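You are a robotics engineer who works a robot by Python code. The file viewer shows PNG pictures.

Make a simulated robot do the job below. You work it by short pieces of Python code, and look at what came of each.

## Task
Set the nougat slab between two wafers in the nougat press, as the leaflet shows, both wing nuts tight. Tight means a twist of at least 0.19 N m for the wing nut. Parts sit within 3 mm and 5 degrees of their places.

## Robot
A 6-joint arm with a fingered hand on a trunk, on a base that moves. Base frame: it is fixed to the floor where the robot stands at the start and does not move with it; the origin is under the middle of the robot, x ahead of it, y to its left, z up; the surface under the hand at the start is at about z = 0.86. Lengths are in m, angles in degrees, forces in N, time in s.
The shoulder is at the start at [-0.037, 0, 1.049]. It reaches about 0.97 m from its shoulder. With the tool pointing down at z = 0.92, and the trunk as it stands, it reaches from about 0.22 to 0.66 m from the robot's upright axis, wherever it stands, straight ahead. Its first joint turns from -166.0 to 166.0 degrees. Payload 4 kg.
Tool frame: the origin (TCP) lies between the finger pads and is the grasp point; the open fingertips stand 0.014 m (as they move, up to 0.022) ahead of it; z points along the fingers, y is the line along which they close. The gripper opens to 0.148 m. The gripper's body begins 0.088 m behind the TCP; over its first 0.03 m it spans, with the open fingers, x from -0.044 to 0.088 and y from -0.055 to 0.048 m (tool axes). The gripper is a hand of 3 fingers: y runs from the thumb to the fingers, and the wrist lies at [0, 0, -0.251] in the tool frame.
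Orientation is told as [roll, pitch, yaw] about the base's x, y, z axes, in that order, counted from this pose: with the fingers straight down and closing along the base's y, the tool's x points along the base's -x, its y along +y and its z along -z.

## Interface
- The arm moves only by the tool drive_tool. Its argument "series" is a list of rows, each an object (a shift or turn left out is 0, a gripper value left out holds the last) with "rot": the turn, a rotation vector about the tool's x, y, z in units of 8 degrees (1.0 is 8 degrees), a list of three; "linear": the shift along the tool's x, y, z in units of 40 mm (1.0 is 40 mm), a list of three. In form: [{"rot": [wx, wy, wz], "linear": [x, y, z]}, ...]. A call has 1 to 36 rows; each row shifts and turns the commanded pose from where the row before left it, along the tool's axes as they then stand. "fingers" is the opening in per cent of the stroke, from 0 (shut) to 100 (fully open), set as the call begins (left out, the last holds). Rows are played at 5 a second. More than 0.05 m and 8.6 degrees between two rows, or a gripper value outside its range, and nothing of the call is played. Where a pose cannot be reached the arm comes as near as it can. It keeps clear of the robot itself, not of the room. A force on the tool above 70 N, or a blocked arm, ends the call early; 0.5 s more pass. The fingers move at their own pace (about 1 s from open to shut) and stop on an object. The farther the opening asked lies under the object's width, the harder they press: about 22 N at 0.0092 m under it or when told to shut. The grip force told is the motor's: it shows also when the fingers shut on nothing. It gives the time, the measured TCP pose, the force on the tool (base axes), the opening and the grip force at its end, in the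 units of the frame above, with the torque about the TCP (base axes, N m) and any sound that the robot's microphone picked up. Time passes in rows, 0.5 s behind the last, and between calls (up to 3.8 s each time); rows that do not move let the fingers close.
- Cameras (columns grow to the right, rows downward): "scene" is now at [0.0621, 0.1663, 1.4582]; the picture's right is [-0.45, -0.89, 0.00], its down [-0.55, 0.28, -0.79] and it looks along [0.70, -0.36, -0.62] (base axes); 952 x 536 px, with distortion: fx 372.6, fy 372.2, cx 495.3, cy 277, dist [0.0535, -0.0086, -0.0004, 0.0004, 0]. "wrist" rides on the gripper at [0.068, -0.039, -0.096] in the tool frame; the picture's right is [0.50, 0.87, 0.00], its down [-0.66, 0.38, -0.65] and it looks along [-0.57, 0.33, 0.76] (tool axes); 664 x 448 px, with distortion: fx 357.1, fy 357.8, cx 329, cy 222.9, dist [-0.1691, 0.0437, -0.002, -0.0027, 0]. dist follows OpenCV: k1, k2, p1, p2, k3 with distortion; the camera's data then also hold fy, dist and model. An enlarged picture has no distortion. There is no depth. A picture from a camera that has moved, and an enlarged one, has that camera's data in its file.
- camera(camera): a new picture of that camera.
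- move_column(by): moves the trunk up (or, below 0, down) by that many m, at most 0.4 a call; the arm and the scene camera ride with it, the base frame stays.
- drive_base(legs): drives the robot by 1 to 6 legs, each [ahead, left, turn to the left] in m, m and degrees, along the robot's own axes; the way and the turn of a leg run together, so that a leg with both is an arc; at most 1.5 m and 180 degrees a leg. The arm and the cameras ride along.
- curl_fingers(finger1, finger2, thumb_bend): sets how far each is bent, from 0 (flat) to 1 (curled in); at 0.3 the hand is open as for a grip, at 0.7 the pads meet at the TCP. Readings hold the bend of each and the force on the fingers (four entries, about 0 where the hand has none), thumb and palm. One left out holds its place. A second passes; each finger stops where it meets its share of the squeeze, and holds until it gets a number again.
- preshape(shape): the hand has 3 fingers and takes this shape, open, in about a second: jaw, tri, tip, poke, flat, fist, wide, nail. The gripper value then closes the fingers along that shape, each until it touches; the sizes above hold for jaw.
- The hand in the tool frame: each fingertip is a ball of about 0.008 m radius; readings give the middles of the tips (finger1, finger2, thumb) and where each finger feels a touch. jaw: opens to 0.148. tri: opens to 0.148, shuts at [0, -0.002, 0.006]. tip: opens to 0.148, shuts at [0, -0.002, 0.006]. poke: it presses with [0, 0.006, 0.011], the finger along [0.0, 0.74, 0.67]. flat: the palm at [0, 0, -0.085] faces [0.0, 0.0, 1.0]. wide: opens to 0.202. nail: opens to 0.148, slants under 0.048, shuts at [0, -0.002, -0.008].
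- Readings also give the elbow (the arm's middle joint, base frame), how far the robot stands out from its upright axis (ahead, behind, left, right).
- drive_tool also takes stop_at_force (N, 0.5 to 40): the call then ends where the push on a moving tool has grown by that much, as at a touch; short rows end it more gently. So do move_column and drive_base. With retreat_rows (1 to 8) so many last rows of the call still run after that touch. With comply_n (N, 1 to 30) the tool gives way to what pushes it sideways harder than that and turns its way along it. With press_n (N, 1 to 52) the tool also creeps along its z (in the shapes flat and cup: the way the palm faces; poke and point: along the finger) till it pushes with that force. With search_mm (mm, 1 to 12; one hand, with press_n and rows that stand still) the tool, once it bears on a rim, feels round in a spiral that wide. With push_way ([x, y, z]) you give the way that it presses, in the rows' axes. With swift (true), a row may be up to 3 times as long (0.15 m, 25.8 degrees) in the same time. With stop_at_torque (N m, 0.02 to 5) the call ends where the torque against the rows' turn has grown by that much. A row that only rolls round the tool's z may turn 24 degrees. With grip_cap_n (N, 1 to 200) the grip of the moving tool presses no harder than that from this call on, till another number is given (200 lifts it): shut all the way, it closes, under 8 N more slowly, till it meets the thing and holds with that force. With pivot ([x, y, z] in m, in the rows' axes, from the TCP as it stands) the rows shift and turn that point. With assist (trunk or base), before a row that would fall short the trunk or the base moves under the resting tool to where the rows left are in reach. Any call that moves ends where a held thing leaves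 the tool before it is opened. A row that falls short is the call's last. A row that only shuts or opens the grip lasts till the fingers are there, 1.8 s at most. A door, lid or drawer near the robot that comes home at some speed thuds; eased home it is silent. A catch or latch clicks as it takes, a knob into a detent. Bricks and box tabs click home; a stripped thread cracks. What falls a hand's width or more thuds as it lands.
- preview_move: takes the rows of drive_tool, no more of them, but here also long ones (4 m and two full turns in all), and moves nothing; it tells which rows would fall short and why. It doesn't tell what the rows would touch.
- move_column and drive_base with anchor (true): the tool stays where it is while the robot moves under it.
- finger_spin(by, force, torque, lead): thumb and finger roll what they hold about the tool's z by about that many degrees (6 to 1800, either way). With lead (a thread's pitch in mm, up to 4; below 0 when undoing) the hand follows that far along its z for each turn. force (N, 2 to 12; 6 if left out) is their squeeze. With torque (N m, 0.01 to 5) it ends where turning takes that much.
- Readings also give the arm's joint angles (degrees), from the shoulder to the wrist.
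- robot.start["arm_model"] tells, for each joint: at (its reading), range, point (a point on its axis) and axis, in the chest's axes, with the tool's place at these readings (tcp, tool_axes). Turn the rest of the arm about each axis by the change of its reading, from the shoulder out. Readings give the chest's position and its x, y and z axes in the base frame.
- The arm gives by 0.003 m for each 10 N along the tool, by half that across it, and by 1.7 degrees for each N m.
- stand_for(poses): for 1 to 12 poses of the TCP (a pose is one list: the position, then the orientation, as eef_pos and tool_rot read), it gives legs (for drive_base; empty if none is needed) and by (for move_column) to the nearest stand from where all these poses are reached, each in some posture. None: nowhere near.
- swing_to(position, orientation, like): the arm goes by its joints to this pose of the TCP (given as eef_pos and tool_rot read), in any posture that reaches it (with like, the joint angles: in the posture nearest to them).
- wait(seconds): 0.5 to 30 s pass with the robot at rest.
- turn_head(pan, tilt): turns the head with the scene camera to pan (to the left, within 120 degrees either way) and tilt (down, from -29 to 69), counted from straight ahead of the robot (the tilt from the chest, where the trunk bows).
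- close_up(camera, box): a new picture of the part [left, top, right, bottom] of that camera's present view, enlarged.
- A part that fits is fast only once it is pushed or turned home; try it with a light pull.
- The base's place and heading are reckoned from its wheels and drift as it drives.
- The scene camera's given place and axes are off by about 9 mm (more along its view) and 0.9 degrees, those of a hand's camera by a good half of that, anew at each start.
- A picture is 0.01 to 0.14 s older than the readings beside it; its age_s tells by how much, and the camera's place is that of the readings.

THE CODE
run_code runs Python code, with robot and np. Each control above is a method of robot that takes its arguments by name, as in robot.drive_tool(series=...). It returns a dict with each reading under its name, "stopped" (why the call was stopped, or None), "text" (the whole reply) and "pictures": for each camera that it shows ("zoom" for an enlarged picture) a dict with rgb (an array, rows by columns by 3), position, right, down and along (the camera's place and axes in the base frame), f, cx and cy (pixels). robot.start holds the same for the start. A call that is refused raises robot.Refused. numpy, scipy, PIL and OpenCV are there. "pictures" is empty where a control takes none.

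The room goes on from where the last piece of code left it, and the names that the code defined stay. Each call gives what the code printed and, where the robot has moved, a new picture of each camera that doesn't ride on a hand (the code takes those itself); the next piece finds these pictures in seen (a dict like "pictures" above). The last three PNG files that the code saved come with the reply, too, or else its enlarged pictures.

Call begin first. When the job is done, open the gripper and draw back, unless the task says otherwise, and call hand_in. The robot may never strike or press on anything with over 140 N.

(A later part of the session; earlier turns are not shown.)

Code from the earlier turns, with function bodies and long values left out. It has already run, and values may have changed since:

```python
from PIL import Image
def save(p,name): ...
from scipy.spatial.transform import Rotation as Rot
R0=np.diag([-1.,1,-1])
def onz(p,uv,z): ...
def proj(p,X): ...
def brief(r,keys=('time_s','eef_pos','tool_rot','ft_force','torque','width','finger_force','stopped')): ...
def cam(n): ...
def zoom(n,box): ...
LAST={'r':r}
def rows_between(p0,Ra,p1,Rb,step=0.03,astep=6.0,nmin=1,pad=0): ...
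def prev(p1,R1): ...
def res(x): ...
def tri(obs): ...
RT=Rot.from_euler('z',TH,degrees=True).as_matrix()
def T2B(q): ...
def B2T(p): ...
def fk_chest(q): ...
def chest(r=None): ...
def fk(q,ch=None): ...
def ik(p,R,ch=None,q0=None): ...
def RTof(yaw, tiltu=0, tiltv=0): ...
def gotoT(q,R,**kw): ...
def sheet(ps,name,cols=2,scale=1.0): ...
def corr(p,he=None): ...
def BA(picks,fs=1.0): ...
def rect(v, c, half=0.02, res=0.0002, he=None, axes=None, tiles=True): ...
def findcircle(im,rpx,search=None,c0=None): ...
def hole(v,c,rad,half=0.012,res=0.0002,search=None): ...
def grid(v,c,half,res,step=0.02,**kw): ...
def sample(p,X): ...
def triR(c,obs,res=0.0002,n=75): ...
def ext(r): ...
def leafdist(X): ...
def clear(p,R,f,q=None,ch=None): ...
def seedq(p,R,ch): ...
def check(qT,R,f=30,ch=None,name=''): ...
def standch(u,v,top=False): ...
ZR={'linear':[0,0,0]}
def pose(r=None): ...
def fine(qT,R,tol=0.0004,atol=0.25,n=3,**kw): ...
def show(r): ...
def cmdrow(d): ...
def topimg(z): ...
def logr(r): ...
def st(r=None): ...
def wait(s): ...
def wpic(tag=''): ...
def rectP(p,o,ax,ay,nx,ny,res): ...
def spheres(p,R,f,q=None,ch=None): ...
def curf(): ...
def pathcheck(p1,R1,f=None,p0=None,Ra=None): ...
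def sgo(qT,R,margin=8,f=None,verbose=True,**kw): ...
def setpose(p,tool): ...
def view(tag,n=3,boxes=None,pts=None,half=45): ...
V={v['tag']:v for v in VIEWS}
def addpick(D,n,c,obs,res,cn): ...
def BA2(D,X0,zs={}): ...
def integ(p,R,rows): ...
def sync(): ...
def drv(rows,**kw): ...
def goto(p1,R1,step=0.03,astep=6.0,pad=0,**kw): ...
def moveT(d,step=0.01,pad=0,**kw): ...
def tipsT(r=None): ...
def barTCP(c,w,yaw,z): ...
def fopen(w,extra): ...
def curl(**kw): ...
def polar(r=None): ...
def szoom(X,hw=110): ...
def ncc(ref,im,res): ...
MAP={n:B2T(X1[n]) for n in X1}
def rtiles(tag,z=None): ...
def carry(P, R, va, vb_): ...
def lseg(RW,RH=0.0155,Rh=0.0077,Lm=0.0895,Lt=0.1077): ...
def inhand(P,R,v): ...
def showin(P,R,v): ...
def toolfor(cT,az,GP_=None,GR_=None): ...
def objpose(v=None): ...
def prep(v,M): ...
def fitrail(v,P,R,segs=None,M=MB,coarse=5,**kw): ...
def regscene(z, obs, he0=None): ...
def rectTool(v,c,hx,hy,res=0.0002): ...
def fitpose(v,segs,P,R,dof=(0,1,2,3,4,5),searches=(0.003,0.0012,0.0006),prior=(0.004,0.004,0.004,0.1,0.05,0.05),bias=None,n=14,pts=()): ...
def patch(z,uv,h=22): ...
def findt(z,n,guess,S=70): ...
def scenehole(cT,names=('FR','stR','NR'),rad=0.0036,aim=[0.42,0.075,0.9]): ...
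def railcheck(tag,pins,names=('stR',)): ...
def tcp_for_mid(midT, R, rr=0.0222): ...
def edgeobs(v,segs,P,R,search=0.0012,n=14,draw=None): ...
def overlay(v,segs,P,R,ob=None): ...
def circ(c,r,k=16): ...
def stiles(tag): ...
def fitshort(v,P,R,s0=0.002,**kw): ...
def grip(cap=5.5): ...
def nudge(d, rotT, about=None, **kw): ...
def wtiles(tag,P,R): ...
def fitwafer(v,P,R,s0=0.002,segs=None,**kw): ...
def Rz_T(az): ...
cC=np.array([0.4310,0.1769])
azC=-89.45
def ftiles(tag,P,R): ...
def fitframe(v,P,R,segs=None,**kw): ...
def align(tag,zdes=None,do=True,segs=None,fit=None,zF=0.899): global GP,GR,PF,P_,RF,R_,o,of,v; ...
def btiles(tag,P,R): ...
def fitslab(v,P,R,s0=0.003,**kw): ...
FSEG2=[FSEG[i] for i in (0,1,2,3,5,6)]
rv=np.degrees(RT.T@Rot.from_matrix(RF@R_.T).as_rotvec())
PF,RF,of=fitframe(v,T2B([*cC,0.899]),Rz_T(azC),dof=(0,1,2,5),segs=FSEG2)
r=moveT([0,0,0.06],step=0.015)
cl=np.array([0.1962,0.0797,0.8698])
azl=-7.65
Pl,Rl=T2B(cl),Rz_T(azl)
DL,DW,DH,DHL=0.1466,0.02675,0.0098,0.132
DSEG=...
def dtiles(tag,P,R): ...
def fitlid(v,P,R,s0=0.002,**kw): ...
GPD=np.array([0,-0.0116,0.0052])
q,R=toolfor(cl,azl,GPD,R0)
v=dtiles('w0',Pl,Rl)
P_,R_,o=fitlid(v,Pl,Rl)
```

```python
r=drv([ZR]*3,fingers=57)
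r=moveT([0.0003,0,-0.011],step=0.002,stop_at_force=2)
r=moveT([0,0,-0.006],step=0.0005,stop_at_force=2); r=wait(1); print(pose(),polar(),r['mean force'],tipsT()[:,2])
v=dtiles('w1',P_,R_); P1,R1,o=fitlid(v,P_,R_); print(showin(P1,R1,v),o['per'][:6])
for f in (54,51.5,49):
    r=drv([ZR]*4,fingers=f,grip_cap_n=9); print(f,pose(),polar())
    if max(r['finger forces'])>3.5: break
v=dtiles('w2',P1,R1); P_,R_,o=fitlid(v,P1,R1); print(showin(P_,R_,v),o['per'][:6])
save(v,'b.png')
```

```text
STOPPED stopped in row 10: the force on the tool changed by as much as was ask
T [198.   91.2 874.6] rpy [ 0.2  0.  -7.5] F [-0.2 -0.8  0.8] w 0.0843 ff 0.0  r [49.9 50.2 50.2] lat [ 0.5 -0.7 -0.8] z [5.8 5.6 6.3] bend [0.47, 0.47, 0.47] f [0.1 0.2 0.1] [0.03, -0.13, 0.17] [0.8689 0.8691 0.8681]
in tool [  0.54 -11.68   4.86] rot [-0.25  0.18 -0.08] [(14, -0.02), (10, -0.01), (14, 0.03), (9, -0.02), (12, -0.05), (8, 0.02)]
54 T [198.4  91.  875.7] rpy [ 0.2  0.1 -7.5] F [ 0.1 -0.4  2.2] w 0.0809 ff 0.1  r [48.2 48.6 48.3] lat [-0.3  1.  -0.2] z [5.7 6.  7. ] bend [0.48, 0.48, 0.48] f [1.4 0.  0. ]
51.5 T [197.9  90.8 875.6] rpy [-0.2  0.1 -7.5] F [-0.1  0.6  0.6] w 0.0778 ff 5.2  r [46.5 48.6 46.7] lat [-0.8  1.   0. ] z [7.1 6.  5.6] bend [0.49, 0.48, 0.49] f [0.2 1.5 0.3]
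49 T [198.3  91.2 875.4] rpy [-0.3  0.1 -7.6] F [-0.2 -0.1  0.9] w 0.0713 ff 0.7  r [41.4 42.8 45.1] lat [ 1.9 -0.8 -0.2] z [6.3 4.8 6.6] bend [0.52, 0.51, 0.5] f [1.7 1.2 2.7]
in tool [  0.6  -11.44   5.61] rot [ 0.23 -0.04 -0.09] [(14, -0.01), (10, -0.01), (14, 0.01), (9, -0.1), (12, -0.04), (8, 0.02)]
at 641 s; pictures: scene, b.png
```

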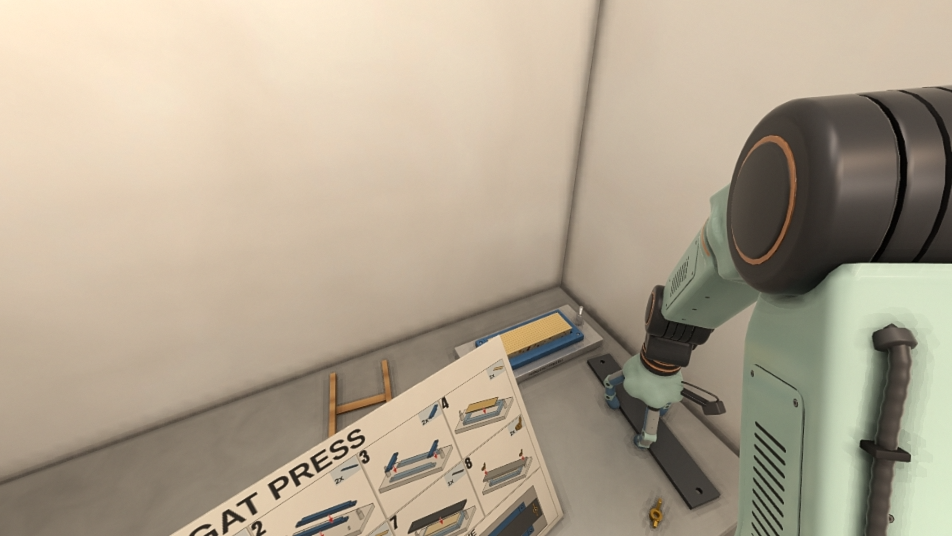

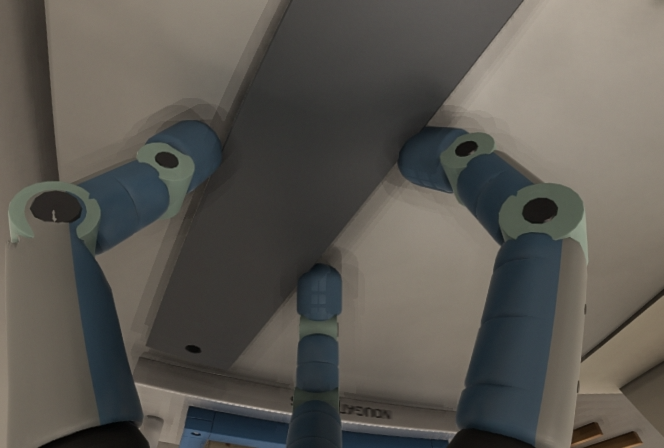

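```python
r=moveT([0,0,-0.0007],step=0.0007,pad=2); print(pose(),polar())
r=drv([ZR]*6,fingers=42,grip_cap_n=6); r=wait(1); print(pose(),polar(),r['mean force'])
v=dtiles('w3',P_,R_); P_,R_,o=fitlid(v,P_,R_); print(showin(P_,R_,v),o['per'][:6]); GP,GR=inhand(P_,R_,v)
r=moveT([0,0,0.005],step=0.001,pad=1); r=wait(2); print(pose(),polar(),r['mean force'],r['torque'])
v=dtiles('w4',*objpose()); P_,R_,o=fitlid(v,*objpose(v)); print(showin(P_,R_,v),o['per'][:6]); GP,GR=inhand(P_,R_,v)
r=wait(5); print(pose(),polar(),r['mean force'])
v=dtiles('w5',*objpose()); P_,R_,o=fitlid(v,*objpose(v)); print(showin(P_,R_,v),o['per'][:6])
save(v,'b.png')
```

```text
T [197.8  91.5 875.1] rpy [-0.2  0.1 -7.6] F [-1.  -0.9  1.9] w 0.0723 ff 0.8  r [43.2 44.6 45.1] lat [ 0.8  0.4 -0.2] z [6.5 6.4 6.6] bend [0.51, 0.51, 0.5] f [0.7 1.8 2.7]
T [198.2  91.7 875.1] rpy [-0.4  0.1 -7.6] F [-1.4  1.4  2.1] w 0.0699 ff 5.7  r [40.9 42.2 43.7] lat [ 0.9 -0.6  0.1] z [4.9 5.4 5.9] bend [0.52, 0.52, 0.51] f [4.4 4.3 8.1] [-0.77, -0.21, 1.29]
in tool [  0.63 -11.83   5.25] rot [ 0.31  0.   -0.05] [(14, -0.01), (10, -0.01), (14, 0.01), (9, -0.11), (12, -0.05), (8, 0.02)]
T [198.   91.4 877.2] rpy [-0.1  0.2 -7.6] F [ 0.5  0.5 -4.3] w 0.0699 ff 5.8  r [40.9 42.2 43.7] lat [ 0.9 -0.6  0.1] z [4.9 5.4 5.9] bend [0.52, 0.52, 0.51] f [4.  3.5 7.4] [0.06, -0.1, -4.17] [0.02, -0.02, -0.02]
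in tool [  0.73 -12.02   6.01] rot [1.27 0.17 0.01] [(14, -0.01), (10, -0.0), (14, 0.02), (9, -0.07), (11, -0.08), (8, 0.01)]
T [198.   91.4 877.2] rpy [-0.1  0.2 -7.6] F [ 0.7  0.5 -4. ] w 0.0699 ff 5.7  r [40.9 42.2 43.7] lat [ 0.9 -0.6  0.1] z [4.9 5.4 5.9] bend [0.52, 0.52, 0.51] f [4.  3.4 7.5] [0.13, 0.04, -4.19]
in tool [  0.62 -12.01   6.1 ] rot [ 1.41  0.14 -0.  ] [(14, -0.01), (10, -0.01), (14, 0.02), (9, -0.09), (12, -0.05), (8, 0.01)]
at 653 s; pictures: scene, b.png
```

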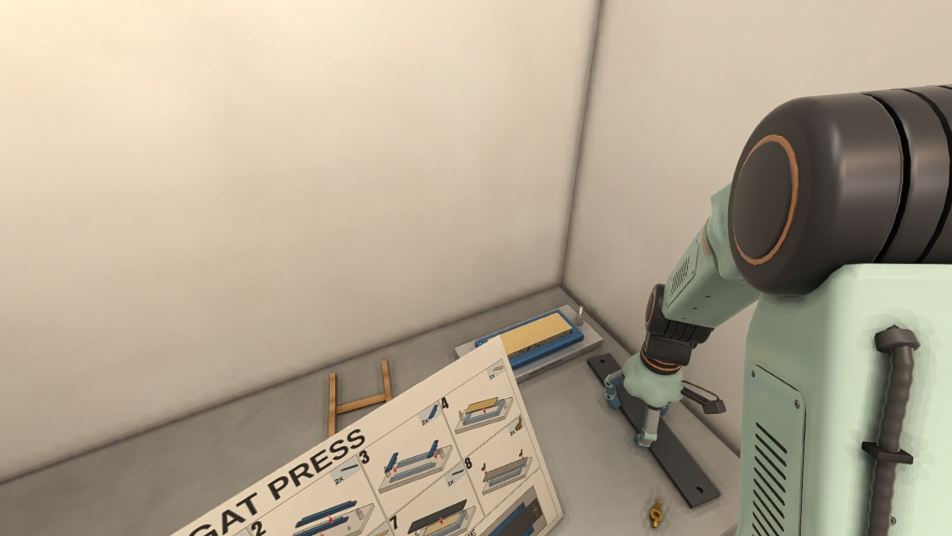

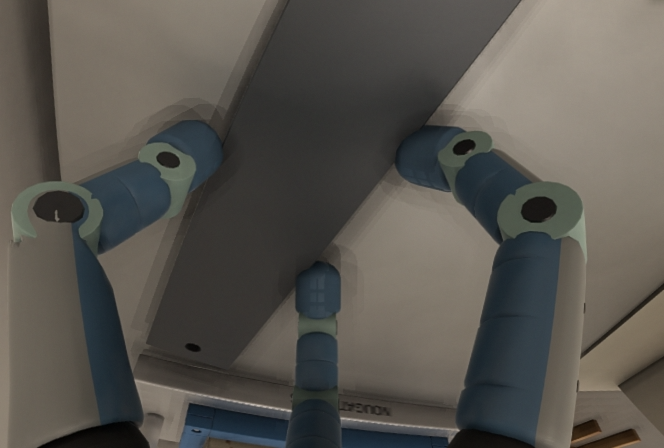

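```python
GP,GR=inhand(P_,R_,v)
r=drv([ZR]*6,fingers=36,grip_cap_n=9); r=wait(1); print(pose(),polar(),r['mean force'])
v=dtiles('w6',*objpose()); P_,R_,o=fitlid(v,*objpose(v)); print(showin(P_,R_,v)); GP,GR=inhand(P_,R_,v)
up={'linear':[0,0,-0.2]};dn={'linear':[0,0,0.2]}
r=drv([{'linear':[0,0,-0.05]},up,dn,up,dn,up,dn,ZR,ZR]); r=wait(5); print(pose(),polar(),r['mean force'])
v=dtiles('w7',*objpose()); P_,R_,o=fitlid(v,*objpose(v)); print(showin(P_,R_,v))
save(v,'b.png')
```

```text
T [198.   91.4 877.2] rpy [-0.1  0.2 -7.6] F [ 0.2  0.4 -5.5] w 0.0686 ff 9.1  r [39.8 41.5 43.7] lat [ 1.6 -1.   0.1] z [5.7 5.  5.9] bend [0.53, 0.52, 0.51] f [ 6.6  5.2 11.5] [-0.04, 0.04, -3.95]
in tool [  0.48 -12.17   6.34] rot [ 1.06  0.18 -0.15]
T [197.7  90.9 880.4] rpy [-0.1  0.2 -7.6] F [-0.6 -0.1 -4.4] w 0.0686 ff 9.0  r [39.8 40.6 43.7] lat [1.6 1.1 0.1] z [5.7 6.1 5.9] bend [0.53, 0.52, 0.51] f [ 6.2  5.4 11.3] [-0.06, 0.02, -4.15]
in tool [  0.66 -12.29   6.19] rot [ 1.07  0.28 -0.11]
at 662 s; pictures: scene, b.png
```

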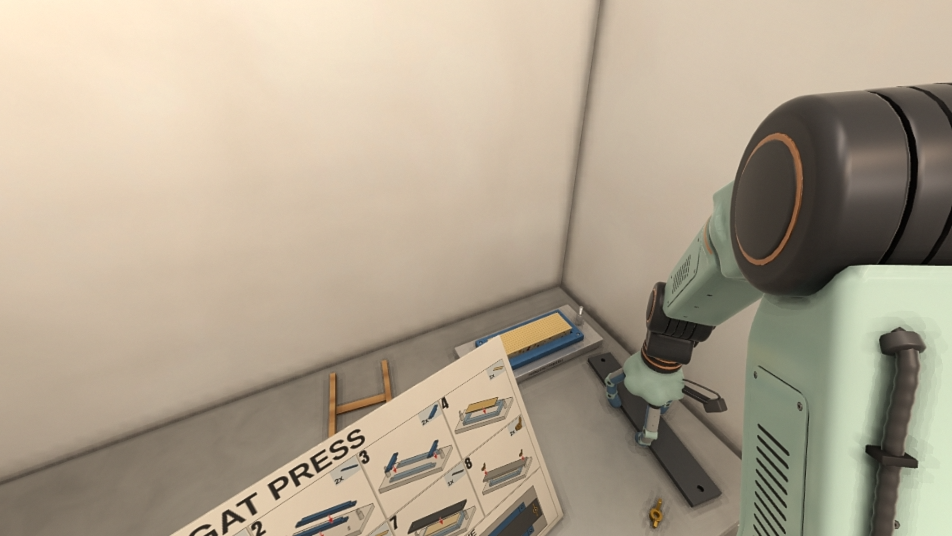

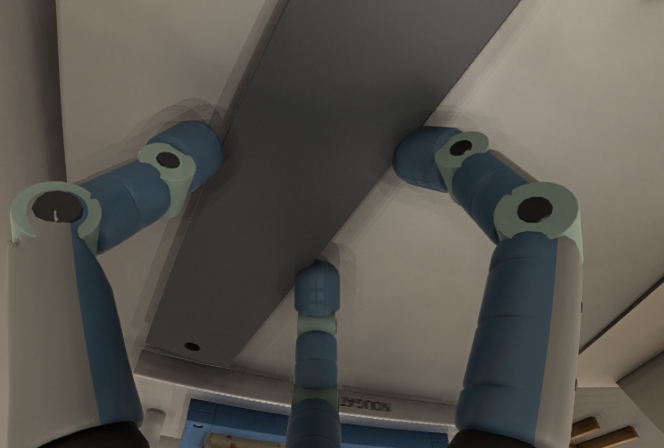

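```python
GP,GR=inhand(P_,R_,v)
AIMR,AIML=[0.433,0.045,0.93],[0.44,0.30,0.93]
zR0=szoom(T2B(AIMR),hw=35); zL0=szoom(T2B(AIML),hw=35)
HELD=[([x,y,0.011],0.008) for x in np.linspace(-0.141,0.141,9) for y in (-0.033,0.009)]
cS=(MAP['stL']+MAP['stR'])/2; d=MAP['stR']-MAP['stL']; azS=np.degrees(np.arctan2(d[1],d[0])); print(cS,azS,np.linalg.norm(d))
r=moveT([0,0,0.088],step=0.008); print(pose(),polar())
q,R=toolfor([0.29,0.165,0.962],azl); sgo(q,R,step=0.008,astep=1)
q,R=toolfor([0.30,0.175,0.962],azS); sgo(q,R,step=0.008,astep=2.5); print(polar())
v=dtiles('x0',*objpose()); P_,R_,o=fitlid(v,*objpose(v)); print(showin(P_,R_,v),o['per'][:6]); GP,GR=inhand(P_,R_,v)
assert GP[2]<0.0075
q,R=toolfor([cS[0],cS[1],0.957],azS); sgo(q,R,step=0.008,astep=1)
q,R=toolfor([cS[0],cS[1],0.9475],azS); sgo(q,R,step=0.003,stop_at_force=2.5); print(polar())
v=dtiles('x1',*objpose()); P_,R_,o=fitlid(v,*objpose(v)); print(showin(P_,R_,v),o['per'][:6])
print('holes-studs',np.round((B2T(P_+R_@[DHL,0,-DH])-MAP['stR'])*1000,1),np.round((B2T(P_+R_@[-DHL,0,-DH])-MAP['stL'])*1000,1))
zR=szoom(T2B(AIMR),hw=35); zL=szoom(T2B(AIML),hw=35)
sheet([zL0,zR0,zL,zR],'a.png',scale=0.7)
```

```text
[0.4313 0.1772 0.9323] -89.41599365443356 0.2641215103730325
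T [198.7  91.5 969. ] rpy [-0.2  0.2 -7.5] F [ 0.9 -0.3 -3.6] w 0.0685 ff 8.6  r [39.8 40.6 43.7] lat [1.6 1.1 0.1] z [5.7 6.1 5.9] bend [0.53, 0.52, 0.51] f [ 6.1  5.3 10.6]
STOPPED stopped in row 5: the held thing left the tool; the commanded pose is 
T [215.  108.5 971.3] rpy [-0.2  0.1 -7.5] F [-0.  -0.6  0. ] w 0.0467 ff 8.9 stopped in row 5: the held thing left the tool; the commanded pose is now the measured one ('right', (47, 'th'))
Traceback (most recent call last):
  File "code98", line 8, in <module>
    q,R=toolfor([0.29,0.165,0.962],azl); sgo(q,R,step=0.008,astep=1)
                                         ~~~^^^^^^^^^^^^^^^^^^^^^^^^
  File "code31", line 34, in sgo
    if r['stopped']: raise RuntimeError(r['stopped'])
                     ^^^^^^^^^^^^^^^^^^^^^^^^^^^^^^^^
RuntimeError: stopped in row 5: the held thing left the tool; the commanded pose is now the measured one
at 666 s; pictures: scene, 1154_zoom.png, 1156_zoom.png
```

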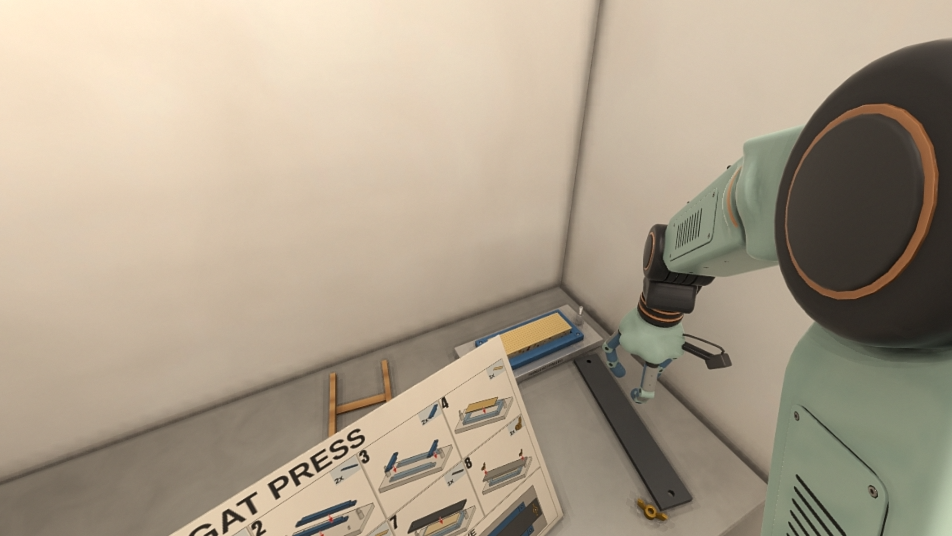

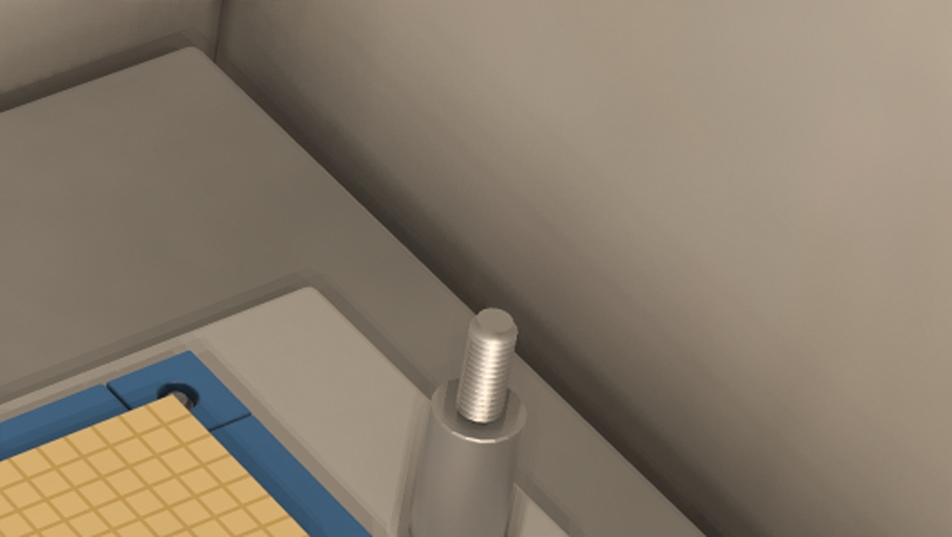

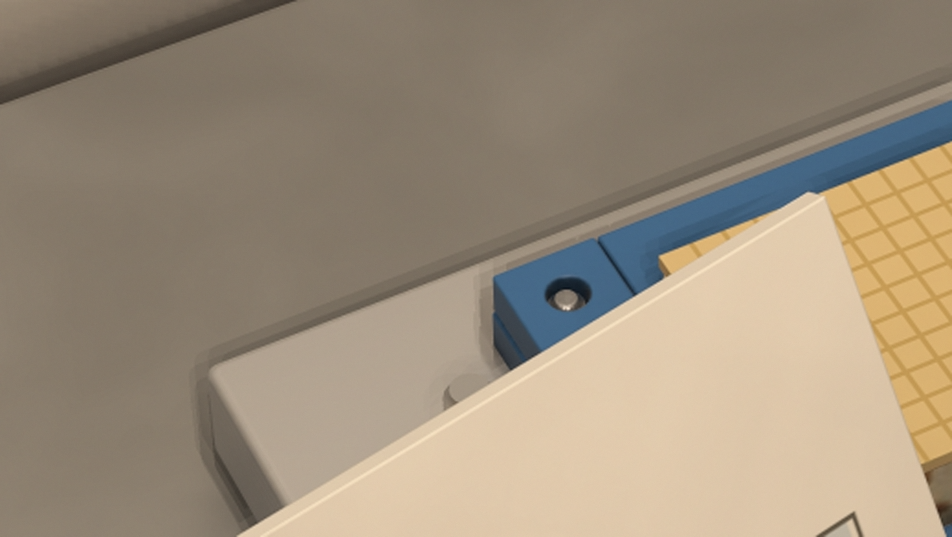

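```python
print(LAST['r']['text']); HELD=[]
r=drv([ZR]*4,fingers=80,grip_cap_n=20)
save(szoom(T2B([0.09,0.16,0.87]),hw=60),'b.png')
sgo([0.30,0.15,0.99],RTof(-50)); view('y0',n=3)
sgo([0.2,0.16,0.98],RTof(-160)); view('y1',n=3)
sheet([grid(V[t],[0.2,0.13,0.8698],(0.2,0.13),0.0004,step=0.02) for t in ('y0','y1')],'a.png',cols=2)
```

```text
time_s: 666.2
eef_pos: [0.6388, -0.3569, 0.972]
tool_rot: [-0.2, 0.1, 2.5]
ft_force: [0.1, -0.6, 0.0]
torque: [0.02, -0.02, -0.01]
width: 0.0467
finger_force: 8.9
shape: jaw
bend: [0.62, 0.62, 0.57]
finger forces: [0.1, 0.0, 0.0, 0.0, 0.0, 0.0]
fingertips: [[0.0219, 0.0129, 0.0036], [-0.0218, 0.0133, 0.0028], [0.0003, -0.0278, 0.0043]]
joint angles: [35.2, 6.2, 0.0, 118.9, 7.2, 47.3, -122.4]
elbow: [0.3939, -0.219, 1.4261]
joints allow a turn about the tool's z of: [290.0, -50.0]
trunk travel left (down, up): [-0.229, 0.088]
robot x, y, heading: [0.2981, -0.1907, 9.9]
stands out: [0.373, 0.301, 0.363, 0.294]
chest position: [0.2356, -0.2031, 1.0802]
chest axes: [[0.9716, 0.1683, -0.1665], [-0.1707, 0.9853, 0.0], [0.1641, 0.0284, 0.986]]
head pan, tilt: [-27.1, 37.9]
stopped in row 5: the held thing left the tool; the commanded pose is now the measured one
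T [300.3 150.  989.3] rpy [ -0.2   0.2 -50.1] F [-0.3 -0.6  0. ] w 0.1164 ff 0.1  ('right', (53, 'th'))
T [200.7 158.9 979.9] rpy [   0.1    0.1 -159.8] F [ 0.5 -0.8  0.1] w 0.1164 ff 0.1  ('leaf', (60, 'cam'))
at 675 s; pictures: scene, b.png, a.png
```

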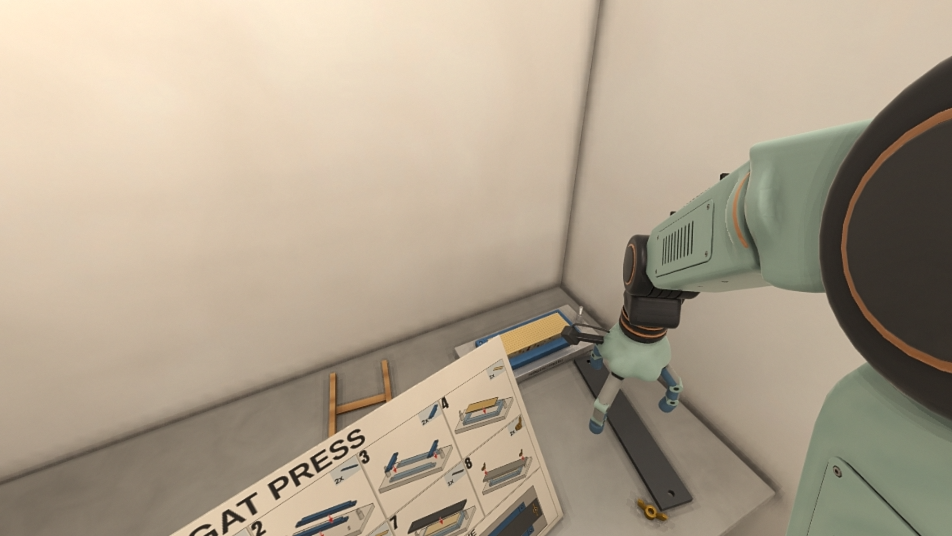

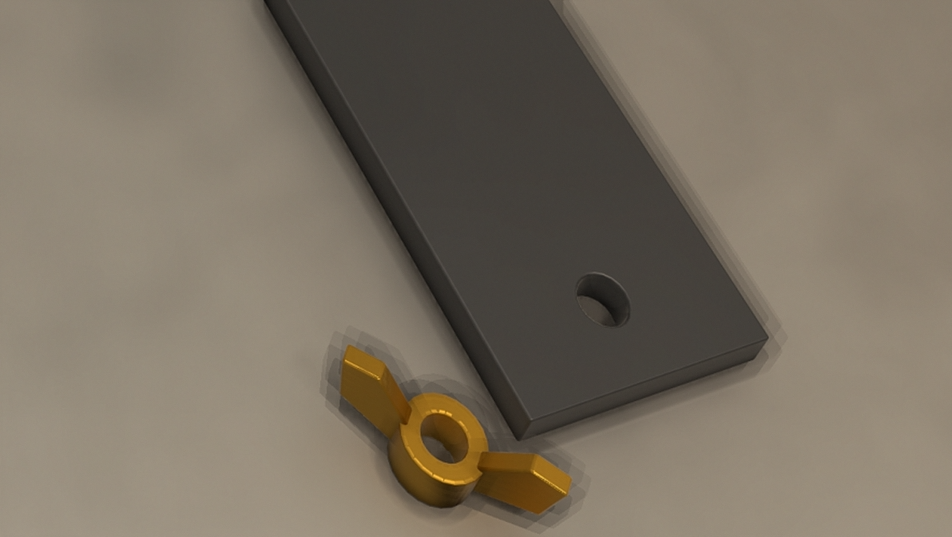

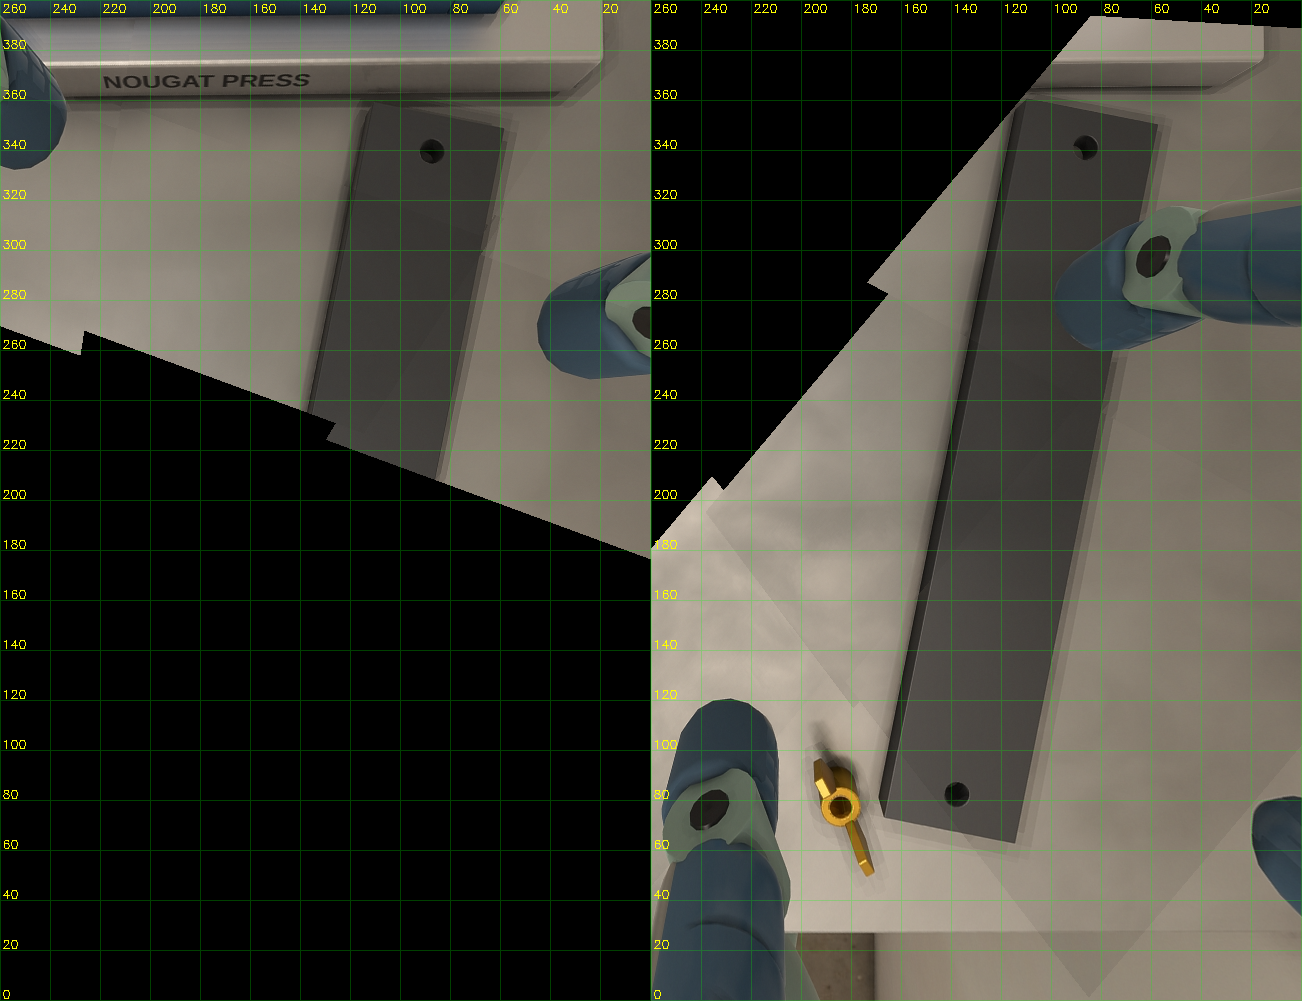

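```python
import inspect
print(pose())
sc=cam('scene'); w=cam('wrist')
z=szoom(T2B([0.28,0.19,0.88]),200)
sheet([sc],'a.png',1); sheet([w],'b.png',1); sheet([z],'c.png',1)
r=LAST['r']; print(r['text'])
```

```text
T [200.7 158.9 979.9] rpy [   0.1    0.1 -159.8] F [ 0.5 -0.8  0.1] w 0.1164 ff 0.1 
time_s: 674.9
eef_pos: [0.6148, -0.3094, 0.98]
tool_rot: [0.1, 0.1, -149.8]
ft_force: [0.6, -0.7, 0.1]
mean force: [0.1, 0.05, 0.32]
torque: [0.01, 0.01, 0.03]
width: 0.1164
finger_force: 0.1
shape: jaw
bend: [0.38, 0.38, 0.39]
finger forces: [0.0, 0.1, 0.1, 0.1, 0.0, 0.1]
fingertips: [[0.0581, 0.0333, 0.0065], [-0.0583, 0.0343, 0.006], [0.0002, -0.0669, 0.0063]]
joint angles: [30.0, -0.2, 0.0, 125.4, 6.6, 46.5, 35.4]
elbow: [0.3612, -0.2007, 1.4414]
joints allow a turn about the tool's z of: [130.0, -200.0]
trunk travel left (down, up): [-0.229, 0.088]
robot x, y, heading: [0.2982, -0.1907, 9.9]
stands out: [0.374, 0.301, 0.363, 0.26]
chest position: [0.236, -0.203, 1.0802]
chest axes: [[0.9715, 0.1683, -0.1668], [-0.1707, 0.9853, 0.0], [0.1644, 0.0284, 0.986]]
head pan, tilt: [-27.1, 37.9]
at 675 s; pictures: a.png, b.png, c.png
```

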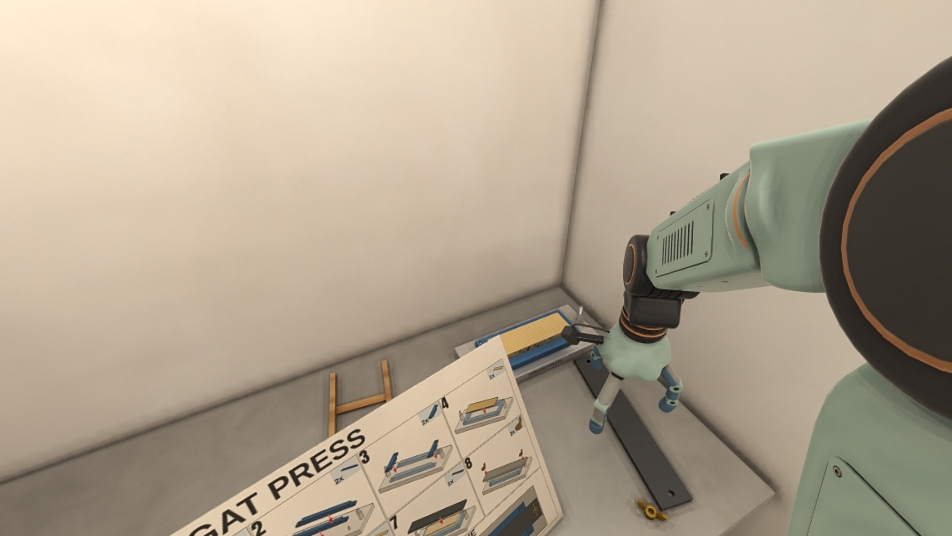

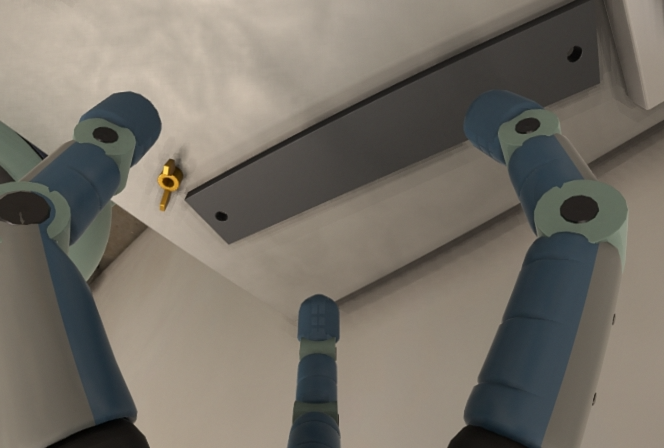

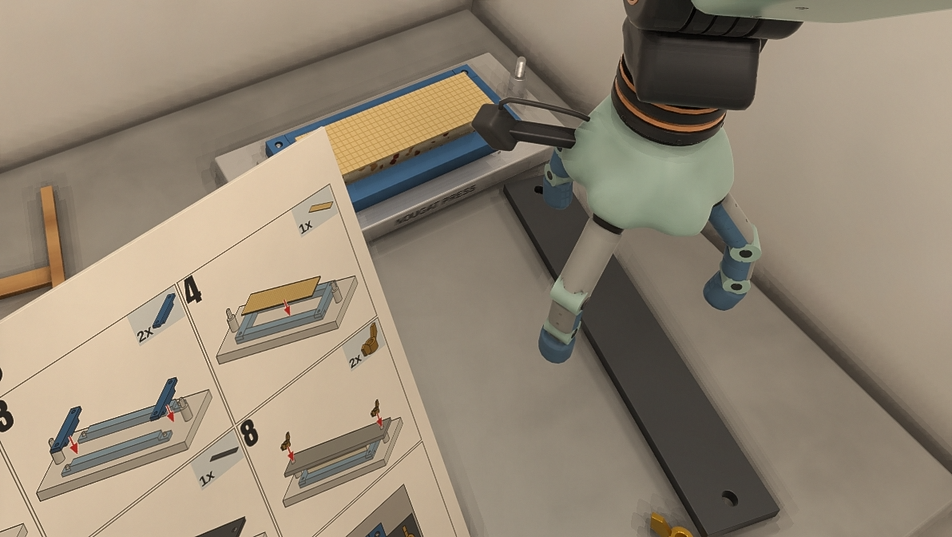

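```python
print(GP,np.round(GR,3)); print(MAP); print(cC,azC,cS,azS); print(DL,DW,DH,DHL)
print(FSEG2); print(DSEG); print(HELD)
P=T2B([0.2114,0.1125,0.8698]); R=RT@Rot.from_euler('z',-11.2,degrees=True).as_matrix()
v=view('y2',n=3)
g=grid(v,[0.23,0.13,0.8698],(0.19,0.12),0.0004); save(g,'a.png') if False else Image.fromarray(g).save('a.png')
```

```text
[ 0.0007 -0.0123  0.0062] [[-1.    -0.002 -0.005]
 [-0.002  1.    -0.019]
 [ 0.005 -0.019 -1.   ]]
{'FL': array([0.4688, 0.2769, 0.8972]), 'FR': array([0.4706, 0.0785, 0.8974]), 'NL': array([0.3924, 0.2759, 0.8977]), 'NR': array([0.3944, 0.078 , 0.8978]), 'lidF': array([0.327 , 0.0619, 0.8699]), 'lidN': array([0.0655, 0.097 , 0.8696]), 'r1F': array([0.2678, 0.2589, 0.8676]), 'r1N': array([0.0699, 0.2571, 0.8676]), 'r2L': array([0.548 , 0.2308, 0.8676]), 'r2R': array([0.5547, 0.033 , 0.8681]), 's1L': array([0.5428, 0.3949, 0.8754]), 's1R': array([0.5429, 0.3188, 0.8755]), 's2F': array([0.4911, 0.3704, 0.8754]), 's2N': array([0.4209, 0.3995, 0.8755]), 'sl0': array([0.2681, 0.2002, 0.8838]), 'sl1': array([0.227 , 0.1753, 0.8837]), 'sl2': array([0.2111, 0.2054, 0.8837]), 'sl3': array([0.175 , 0.1865, 0.8838]), 'sl4': array([0.158 , 0.1986, 0.8838]), 'sl5': array([0.14  , 0.2006, 0.8837]), 'stL': array([0.43  , 0.3093, 0.9322]), 'stR': array([0.4327, 0.0452, 0.9323])}
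[0.431  0.1769] -89.45 [0.4313 0.1772 0.9323] -89.41599365443356
0.1466 0.02675 0.0098 0.132
[([0.025, -0.0468, 0], [0.1, -0.0468, 0], 16), ([0.06, 0.0468, 0], [0.1, 0.0468, 0], 10), ([-0.045, 0.0468, 0], [-0.01, 0.0468, 0], 10), ([0.1074, -0.045, 0], [0.1074, -0.03, 0], 8), ([0.0, -0.0293, 0], [0.085, -0.0293, 0], 14), ([-0.1074, 0.022, 0], [-0.1074, 0.044, 0], 8)]
[([0.06, 0.02675, 0], [0.142, 0.02675, 0], 14), ([-0.025, 0.02675, 0], [0.015, 0.02675, 0], 10), ([0.07, -0.02675, 0], [0.142, -0.02675, 0], 14), ([-0.05, -0.02675, 0], [-0.017, -0.02675, 0], 10), ([0.1466, -0.02375, 0], [0.1466, 0.02375, 0], 12), ([-0.088, 0.02675, 0], [-0.064, 0.02675, 0], 8), (array([ 0.1368, -0.001 ,  0.    ]), array([0.1368, 0.001 , 0.    ]), 1), (array([0.1368, 0.001 , 0.    ]), array([0.1361, 0.0027, 0.    ]), 1), (array([0.1361, 0.0028, 0.    ]), array([0.1348, 0.0041, 0.    ]), 1), (array([0.1347, 0.0041, 0.    ]), array([0.133 , 0.0048, 0.    ]), 1), (array([0.133 , 0.0049, 0.    ]), array([0.131 , 0.0049, 0.    ]), 1), (array([0.131 , 0.0048, 0.    ]), array([0.1293, 0.0041, 0.    ]), 1), (array([0.1292, 0.0041, 0.    ]), array([0.1279, 0.0028, 0.    ]), 1), (array([0.1279, 0.0027, 0.    ]), array([0.1272, 0.001 , 0.    ]), 1), (array([0.1272, 0.001 , 0.    ]), array([ 0.1272, -0.001 ,  0.    ]), 1), (array([ 0.1272, -0.001 ,  0.    ]), array([ 0.1279, -0.0027,  0.    ]), 1), (array([ 0.1279, -0.0028,  0.    ]), array([ 0.1292, -0.0041,  0.    ]), 1), (array([ 0.1293, -0.0041,  0.    ]), array([ 0.131 , -0.0048,  0.    ]), 1), (array([ 0.131 , -0.0049,  0.    ]), array([ 0.133 , -0.0049,  0.    ]), 1), (array([ 0.133 , -0.0048,  0.    ]), array([ 0.1347, -0.0041,  0.    ]), 1), (array([ 0.1348, -0.0041,  0.    ]), array([ 0.1361, -0.0028,  0.    ]), 1), (array([ 0.1361, -0.0027,  0.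    ]), array([ 0.1368, -0.001 ,  0.    ]), 1)]
[]
at 675 s; pictures: a.png
```

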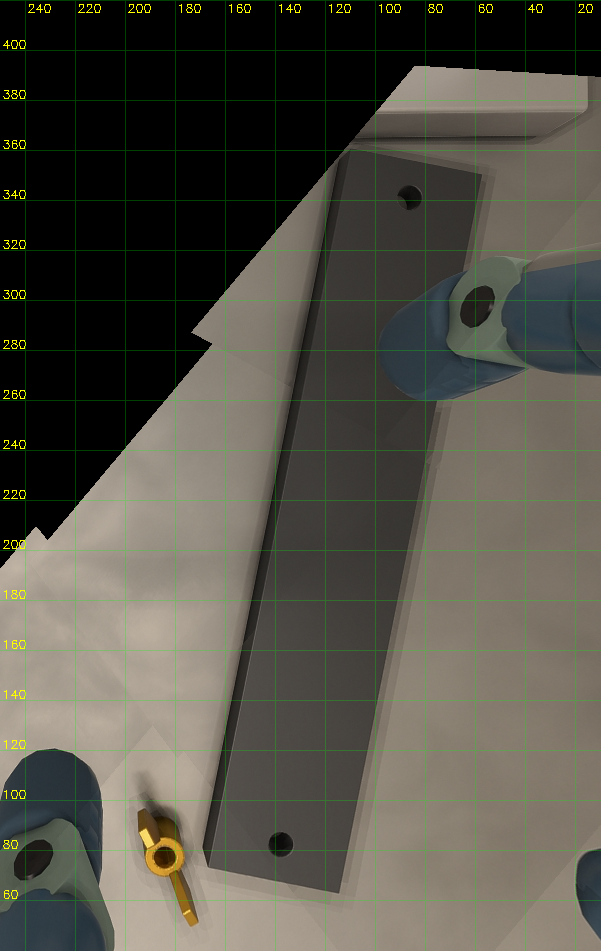

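```python
P=T2B([0.2114,0.1125,0.8698]); R=RT@Rot.from_euler('z',-11.2,degrees=True).as_matrix()
v=V['y2']
a,_,_,i1=hole(v,[0.3410,0.0865,0.8698],0.00485); b,_,_,i2=hole(v,[0.0825,0.138,0.8698],0.00485)
print(a,b,np.linalg.norm(a-b)); cD=(a+b)/2; azD=np.degrees(np.arctan2(*(a-b)[[1,0]])); print(cD,azD)
GRD=np.diag([-1.,1,-1])
print(np.round(RT.T@RTof(-180),2))
GP=np.array([0,-0.0116,0.0048]); GR=GRD
q,Rt=toolfor(cD,azD-180); print(q,Rot.from_matrix(RT.T@Rt@R0).as_euler('xyz',degrees=True))
check(q,Rt,66); check(q+[0,0,0.05],Rt,66)
```

```text
[0.3412 0.0865 0.8698] [0.0824 0.1379 0.8698] 0.26382447788321367
[0.2118 0.1122 0.8698] -11.240223999972972
[[ 1.  0.  0.]
 [ 0. -1.  0.]
 [ 0.  0. -1.]]
[0.2095 0.1008 0.8746] [  0.       0.     168.7598]
 [0.21  0.101 0.875] q [ 35  17 124  10  32  57] err 0.0 {'back': (277, 'cam'), 'right': (63, 'f1'), 'leaf': (138, 'th')}
 [0.21  0.101 0.925] q [ 36  11 122   9  40  59] err 0.0 {'back': (277, 'cam'), 'right': (63, 'f1'), 'leaf': (136, 'th')}
at 675 s; pictures: none, as the robot has not moved
```

```python
OFF=0.05
GP=np.array([OFF,-0.0116,0.0048]); GR=GRD
q,Rt=toolfor(cD,azD-180); print(q)
check(q,Rt,64)
sgo(q+[0,0,0.09],Rt,f=64,step=0.02)
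sgo(q+[0,0,0.022],Rt,step=0.02)
print(np.round(tipsT()*1000,1))
v=view('y3',n=1); Image.fromarray(grid(v,[0.25,0.11,0.8698],(0.12,0.09),0.0003)).save('a.png'); sheet([v],'b.png',1)
```

```text
[0.1605 0.1105 0.8746]
 [0.16  0.111 0.875] q [ 39  13 132  13  28  52] err 0.0 {'back': (326, 'cam'), 'right': (73, 'f1'), 'leaf': (117, 'th')}
T [160.2 110.  964.9] rpy [  0.3  -0.  168.5] F [ 0.2 -0.4  0.1] w 0.0942 ff 0.0  ('right', (73, 'f1'))
T [160.  111.1 897.3] rpy [  0.4   0.  168.7] F [-0.9 -0.3 -0.1] w 0.0939 ff 0.0  ('right', (73, 'f1'))
[[201.   75.2 891.1]
 [107.2  93.  891.7]
 [170.4 164.7 891.3]]
at 678 s; pictures: scene, a.png, b.png
```

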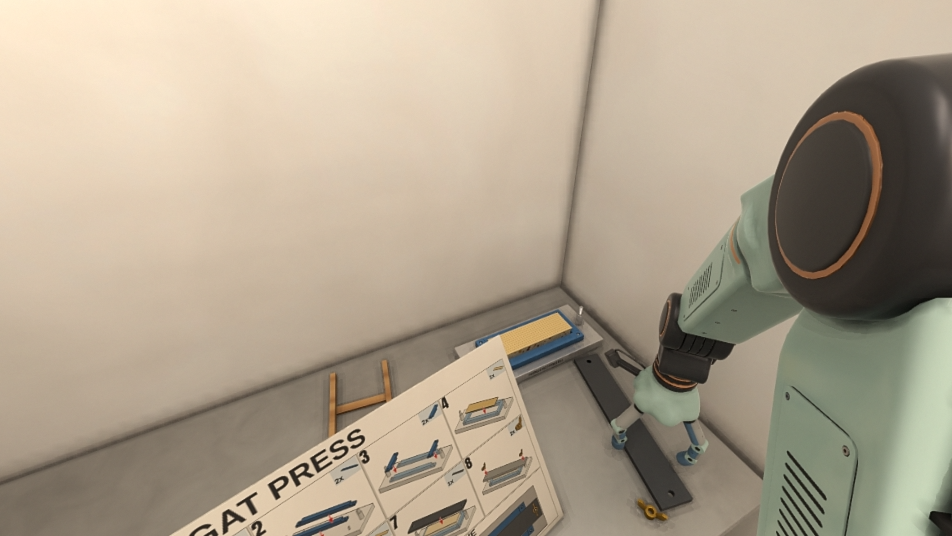

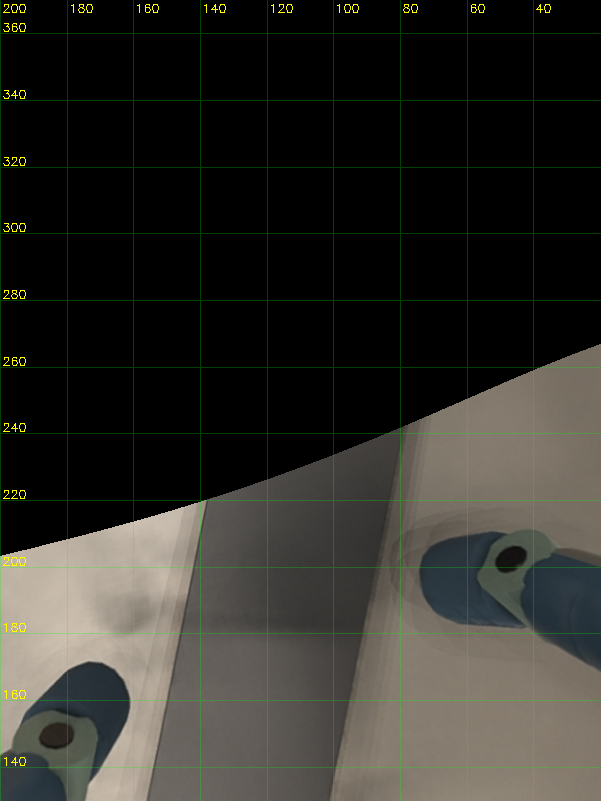

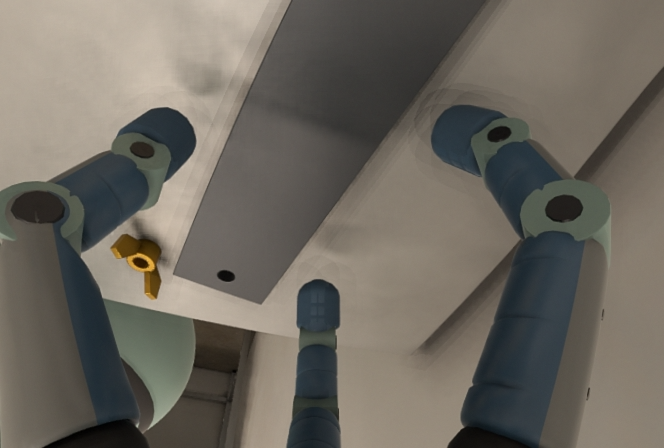

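```python
GP=np.array([-0.05,-0.0116,0.0048]); GR=GRD
q,Rt=toolfor(cD,azD-180); print(q)
check(q,Rt,64)
sgo(q+[0,0,0.022],Rt,step=0.02)
print(np.round(tipsT()*1000,1))
sgo(q+[0,0,0.004],Rt,step=0.006,stop_at_force=3)
r=moveT([0,0,-0.006],step=0.001,stop_at_force=2.0,pad=2); print(pose()); print(np.round(tipsT()*1000,1)); print(r['finger forces'], r.get('touches'))
print(r['text'])
v=view('y3',n=1); sheet([v],'b.png',1)
```

```text
[0.2586 0.091  0.8746]
 [0.259 0.091 0.875] q [ 33  21 114   9  36  62] err 0.0 {'back': (227, 'cam'), 'right': (54, 'f1'), 'leaf': (168, 'th')}
T [258.4  90.  896.5] rpy [ -0.2  -0.1 168.6] F [-0.3 -0.5  0.1] w 0.0939 ff 0.1  ('right', (54, 'f1'))
[[299.3  54.  890. ]
 [205.5  72.1 890.7]
 [268.9 143.6 891. ]]
T [258.1  91.2 878.4] rpy [ -0.2  -0.1 168.6] F [-0.1  0.   0.3] w 0.0939 ff 0.0  ('right', (53, 'f1'))
STOPPED stopped in row 6: the force on the tool changed by as much as was aske
T [259.2  90.  875.6] rpy [ -0.    0.1 168.7] F [0.2 0.3 0.3] w 0.0949 ff 0.0 stopped in row 6: the force on the tool changed by as much as was asked; the commanded pose now lies on the row's line, as far along as the tool got
[[300.5  53.3 869.4]
 [206.3  72.  869.8]
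 [269.6 143.5 870.1]]
[0.3, 0.1, 0.1, 0.1, 0.0, 0.0] None
time_s: 682.6
eef_pos: [0.6837, -0.3664, 0.8759]
tool_rot: [0.0, 0.0, 178.7]
ft_force: [0.1, 0.3, 0.3]
torque: [-0.02, -0.01, 0.0]
width: 0.0949
finger_force: 0.0
shape: jaw
bend: [0.45, 0.44, 0.45]
finger forces: [0.3, 0.1, 0.1, 0.1, 0.0, 0.0]
fingertips: [[0.0477, 0.0278, 0.0063], [-0.0483, 0.028, 0.0058], [-0.0003, -0.0546, 0.0056]]
touch: [[0.0503, 0.028, 0.0142], -, -]
joint angles: [32.9, 21.6, 0.0, 114.1, 8.9, 36.5, 61.4]
elbow: [0.4746, -0.2547, 1.3805]
joints allow a turn about the tool's z of: [110.0, -230.0]
trunk travel left (down, up): [-0.229, 0.088]
robot x, y, heading: [0.2982, -0.1907, 9.9]
stands out: [0.452, 0.301, 0.363, 0.299]
chest position: [0.2359, -0.203, 1.0802]
chest axes: [[0.9715, 0.1683, -0.1668], [-0.1707, 0.9853, 0.0], [0.1643, 0.0285, 0.986]]
head pan, tilt: [-27.1, 37.9]
stopped in row 6: the force on the tool changed by as much as was asked; the commanded pose now lies on the row's line, as far along as the tool got
at 683 s; pictures: scene, b.png
```

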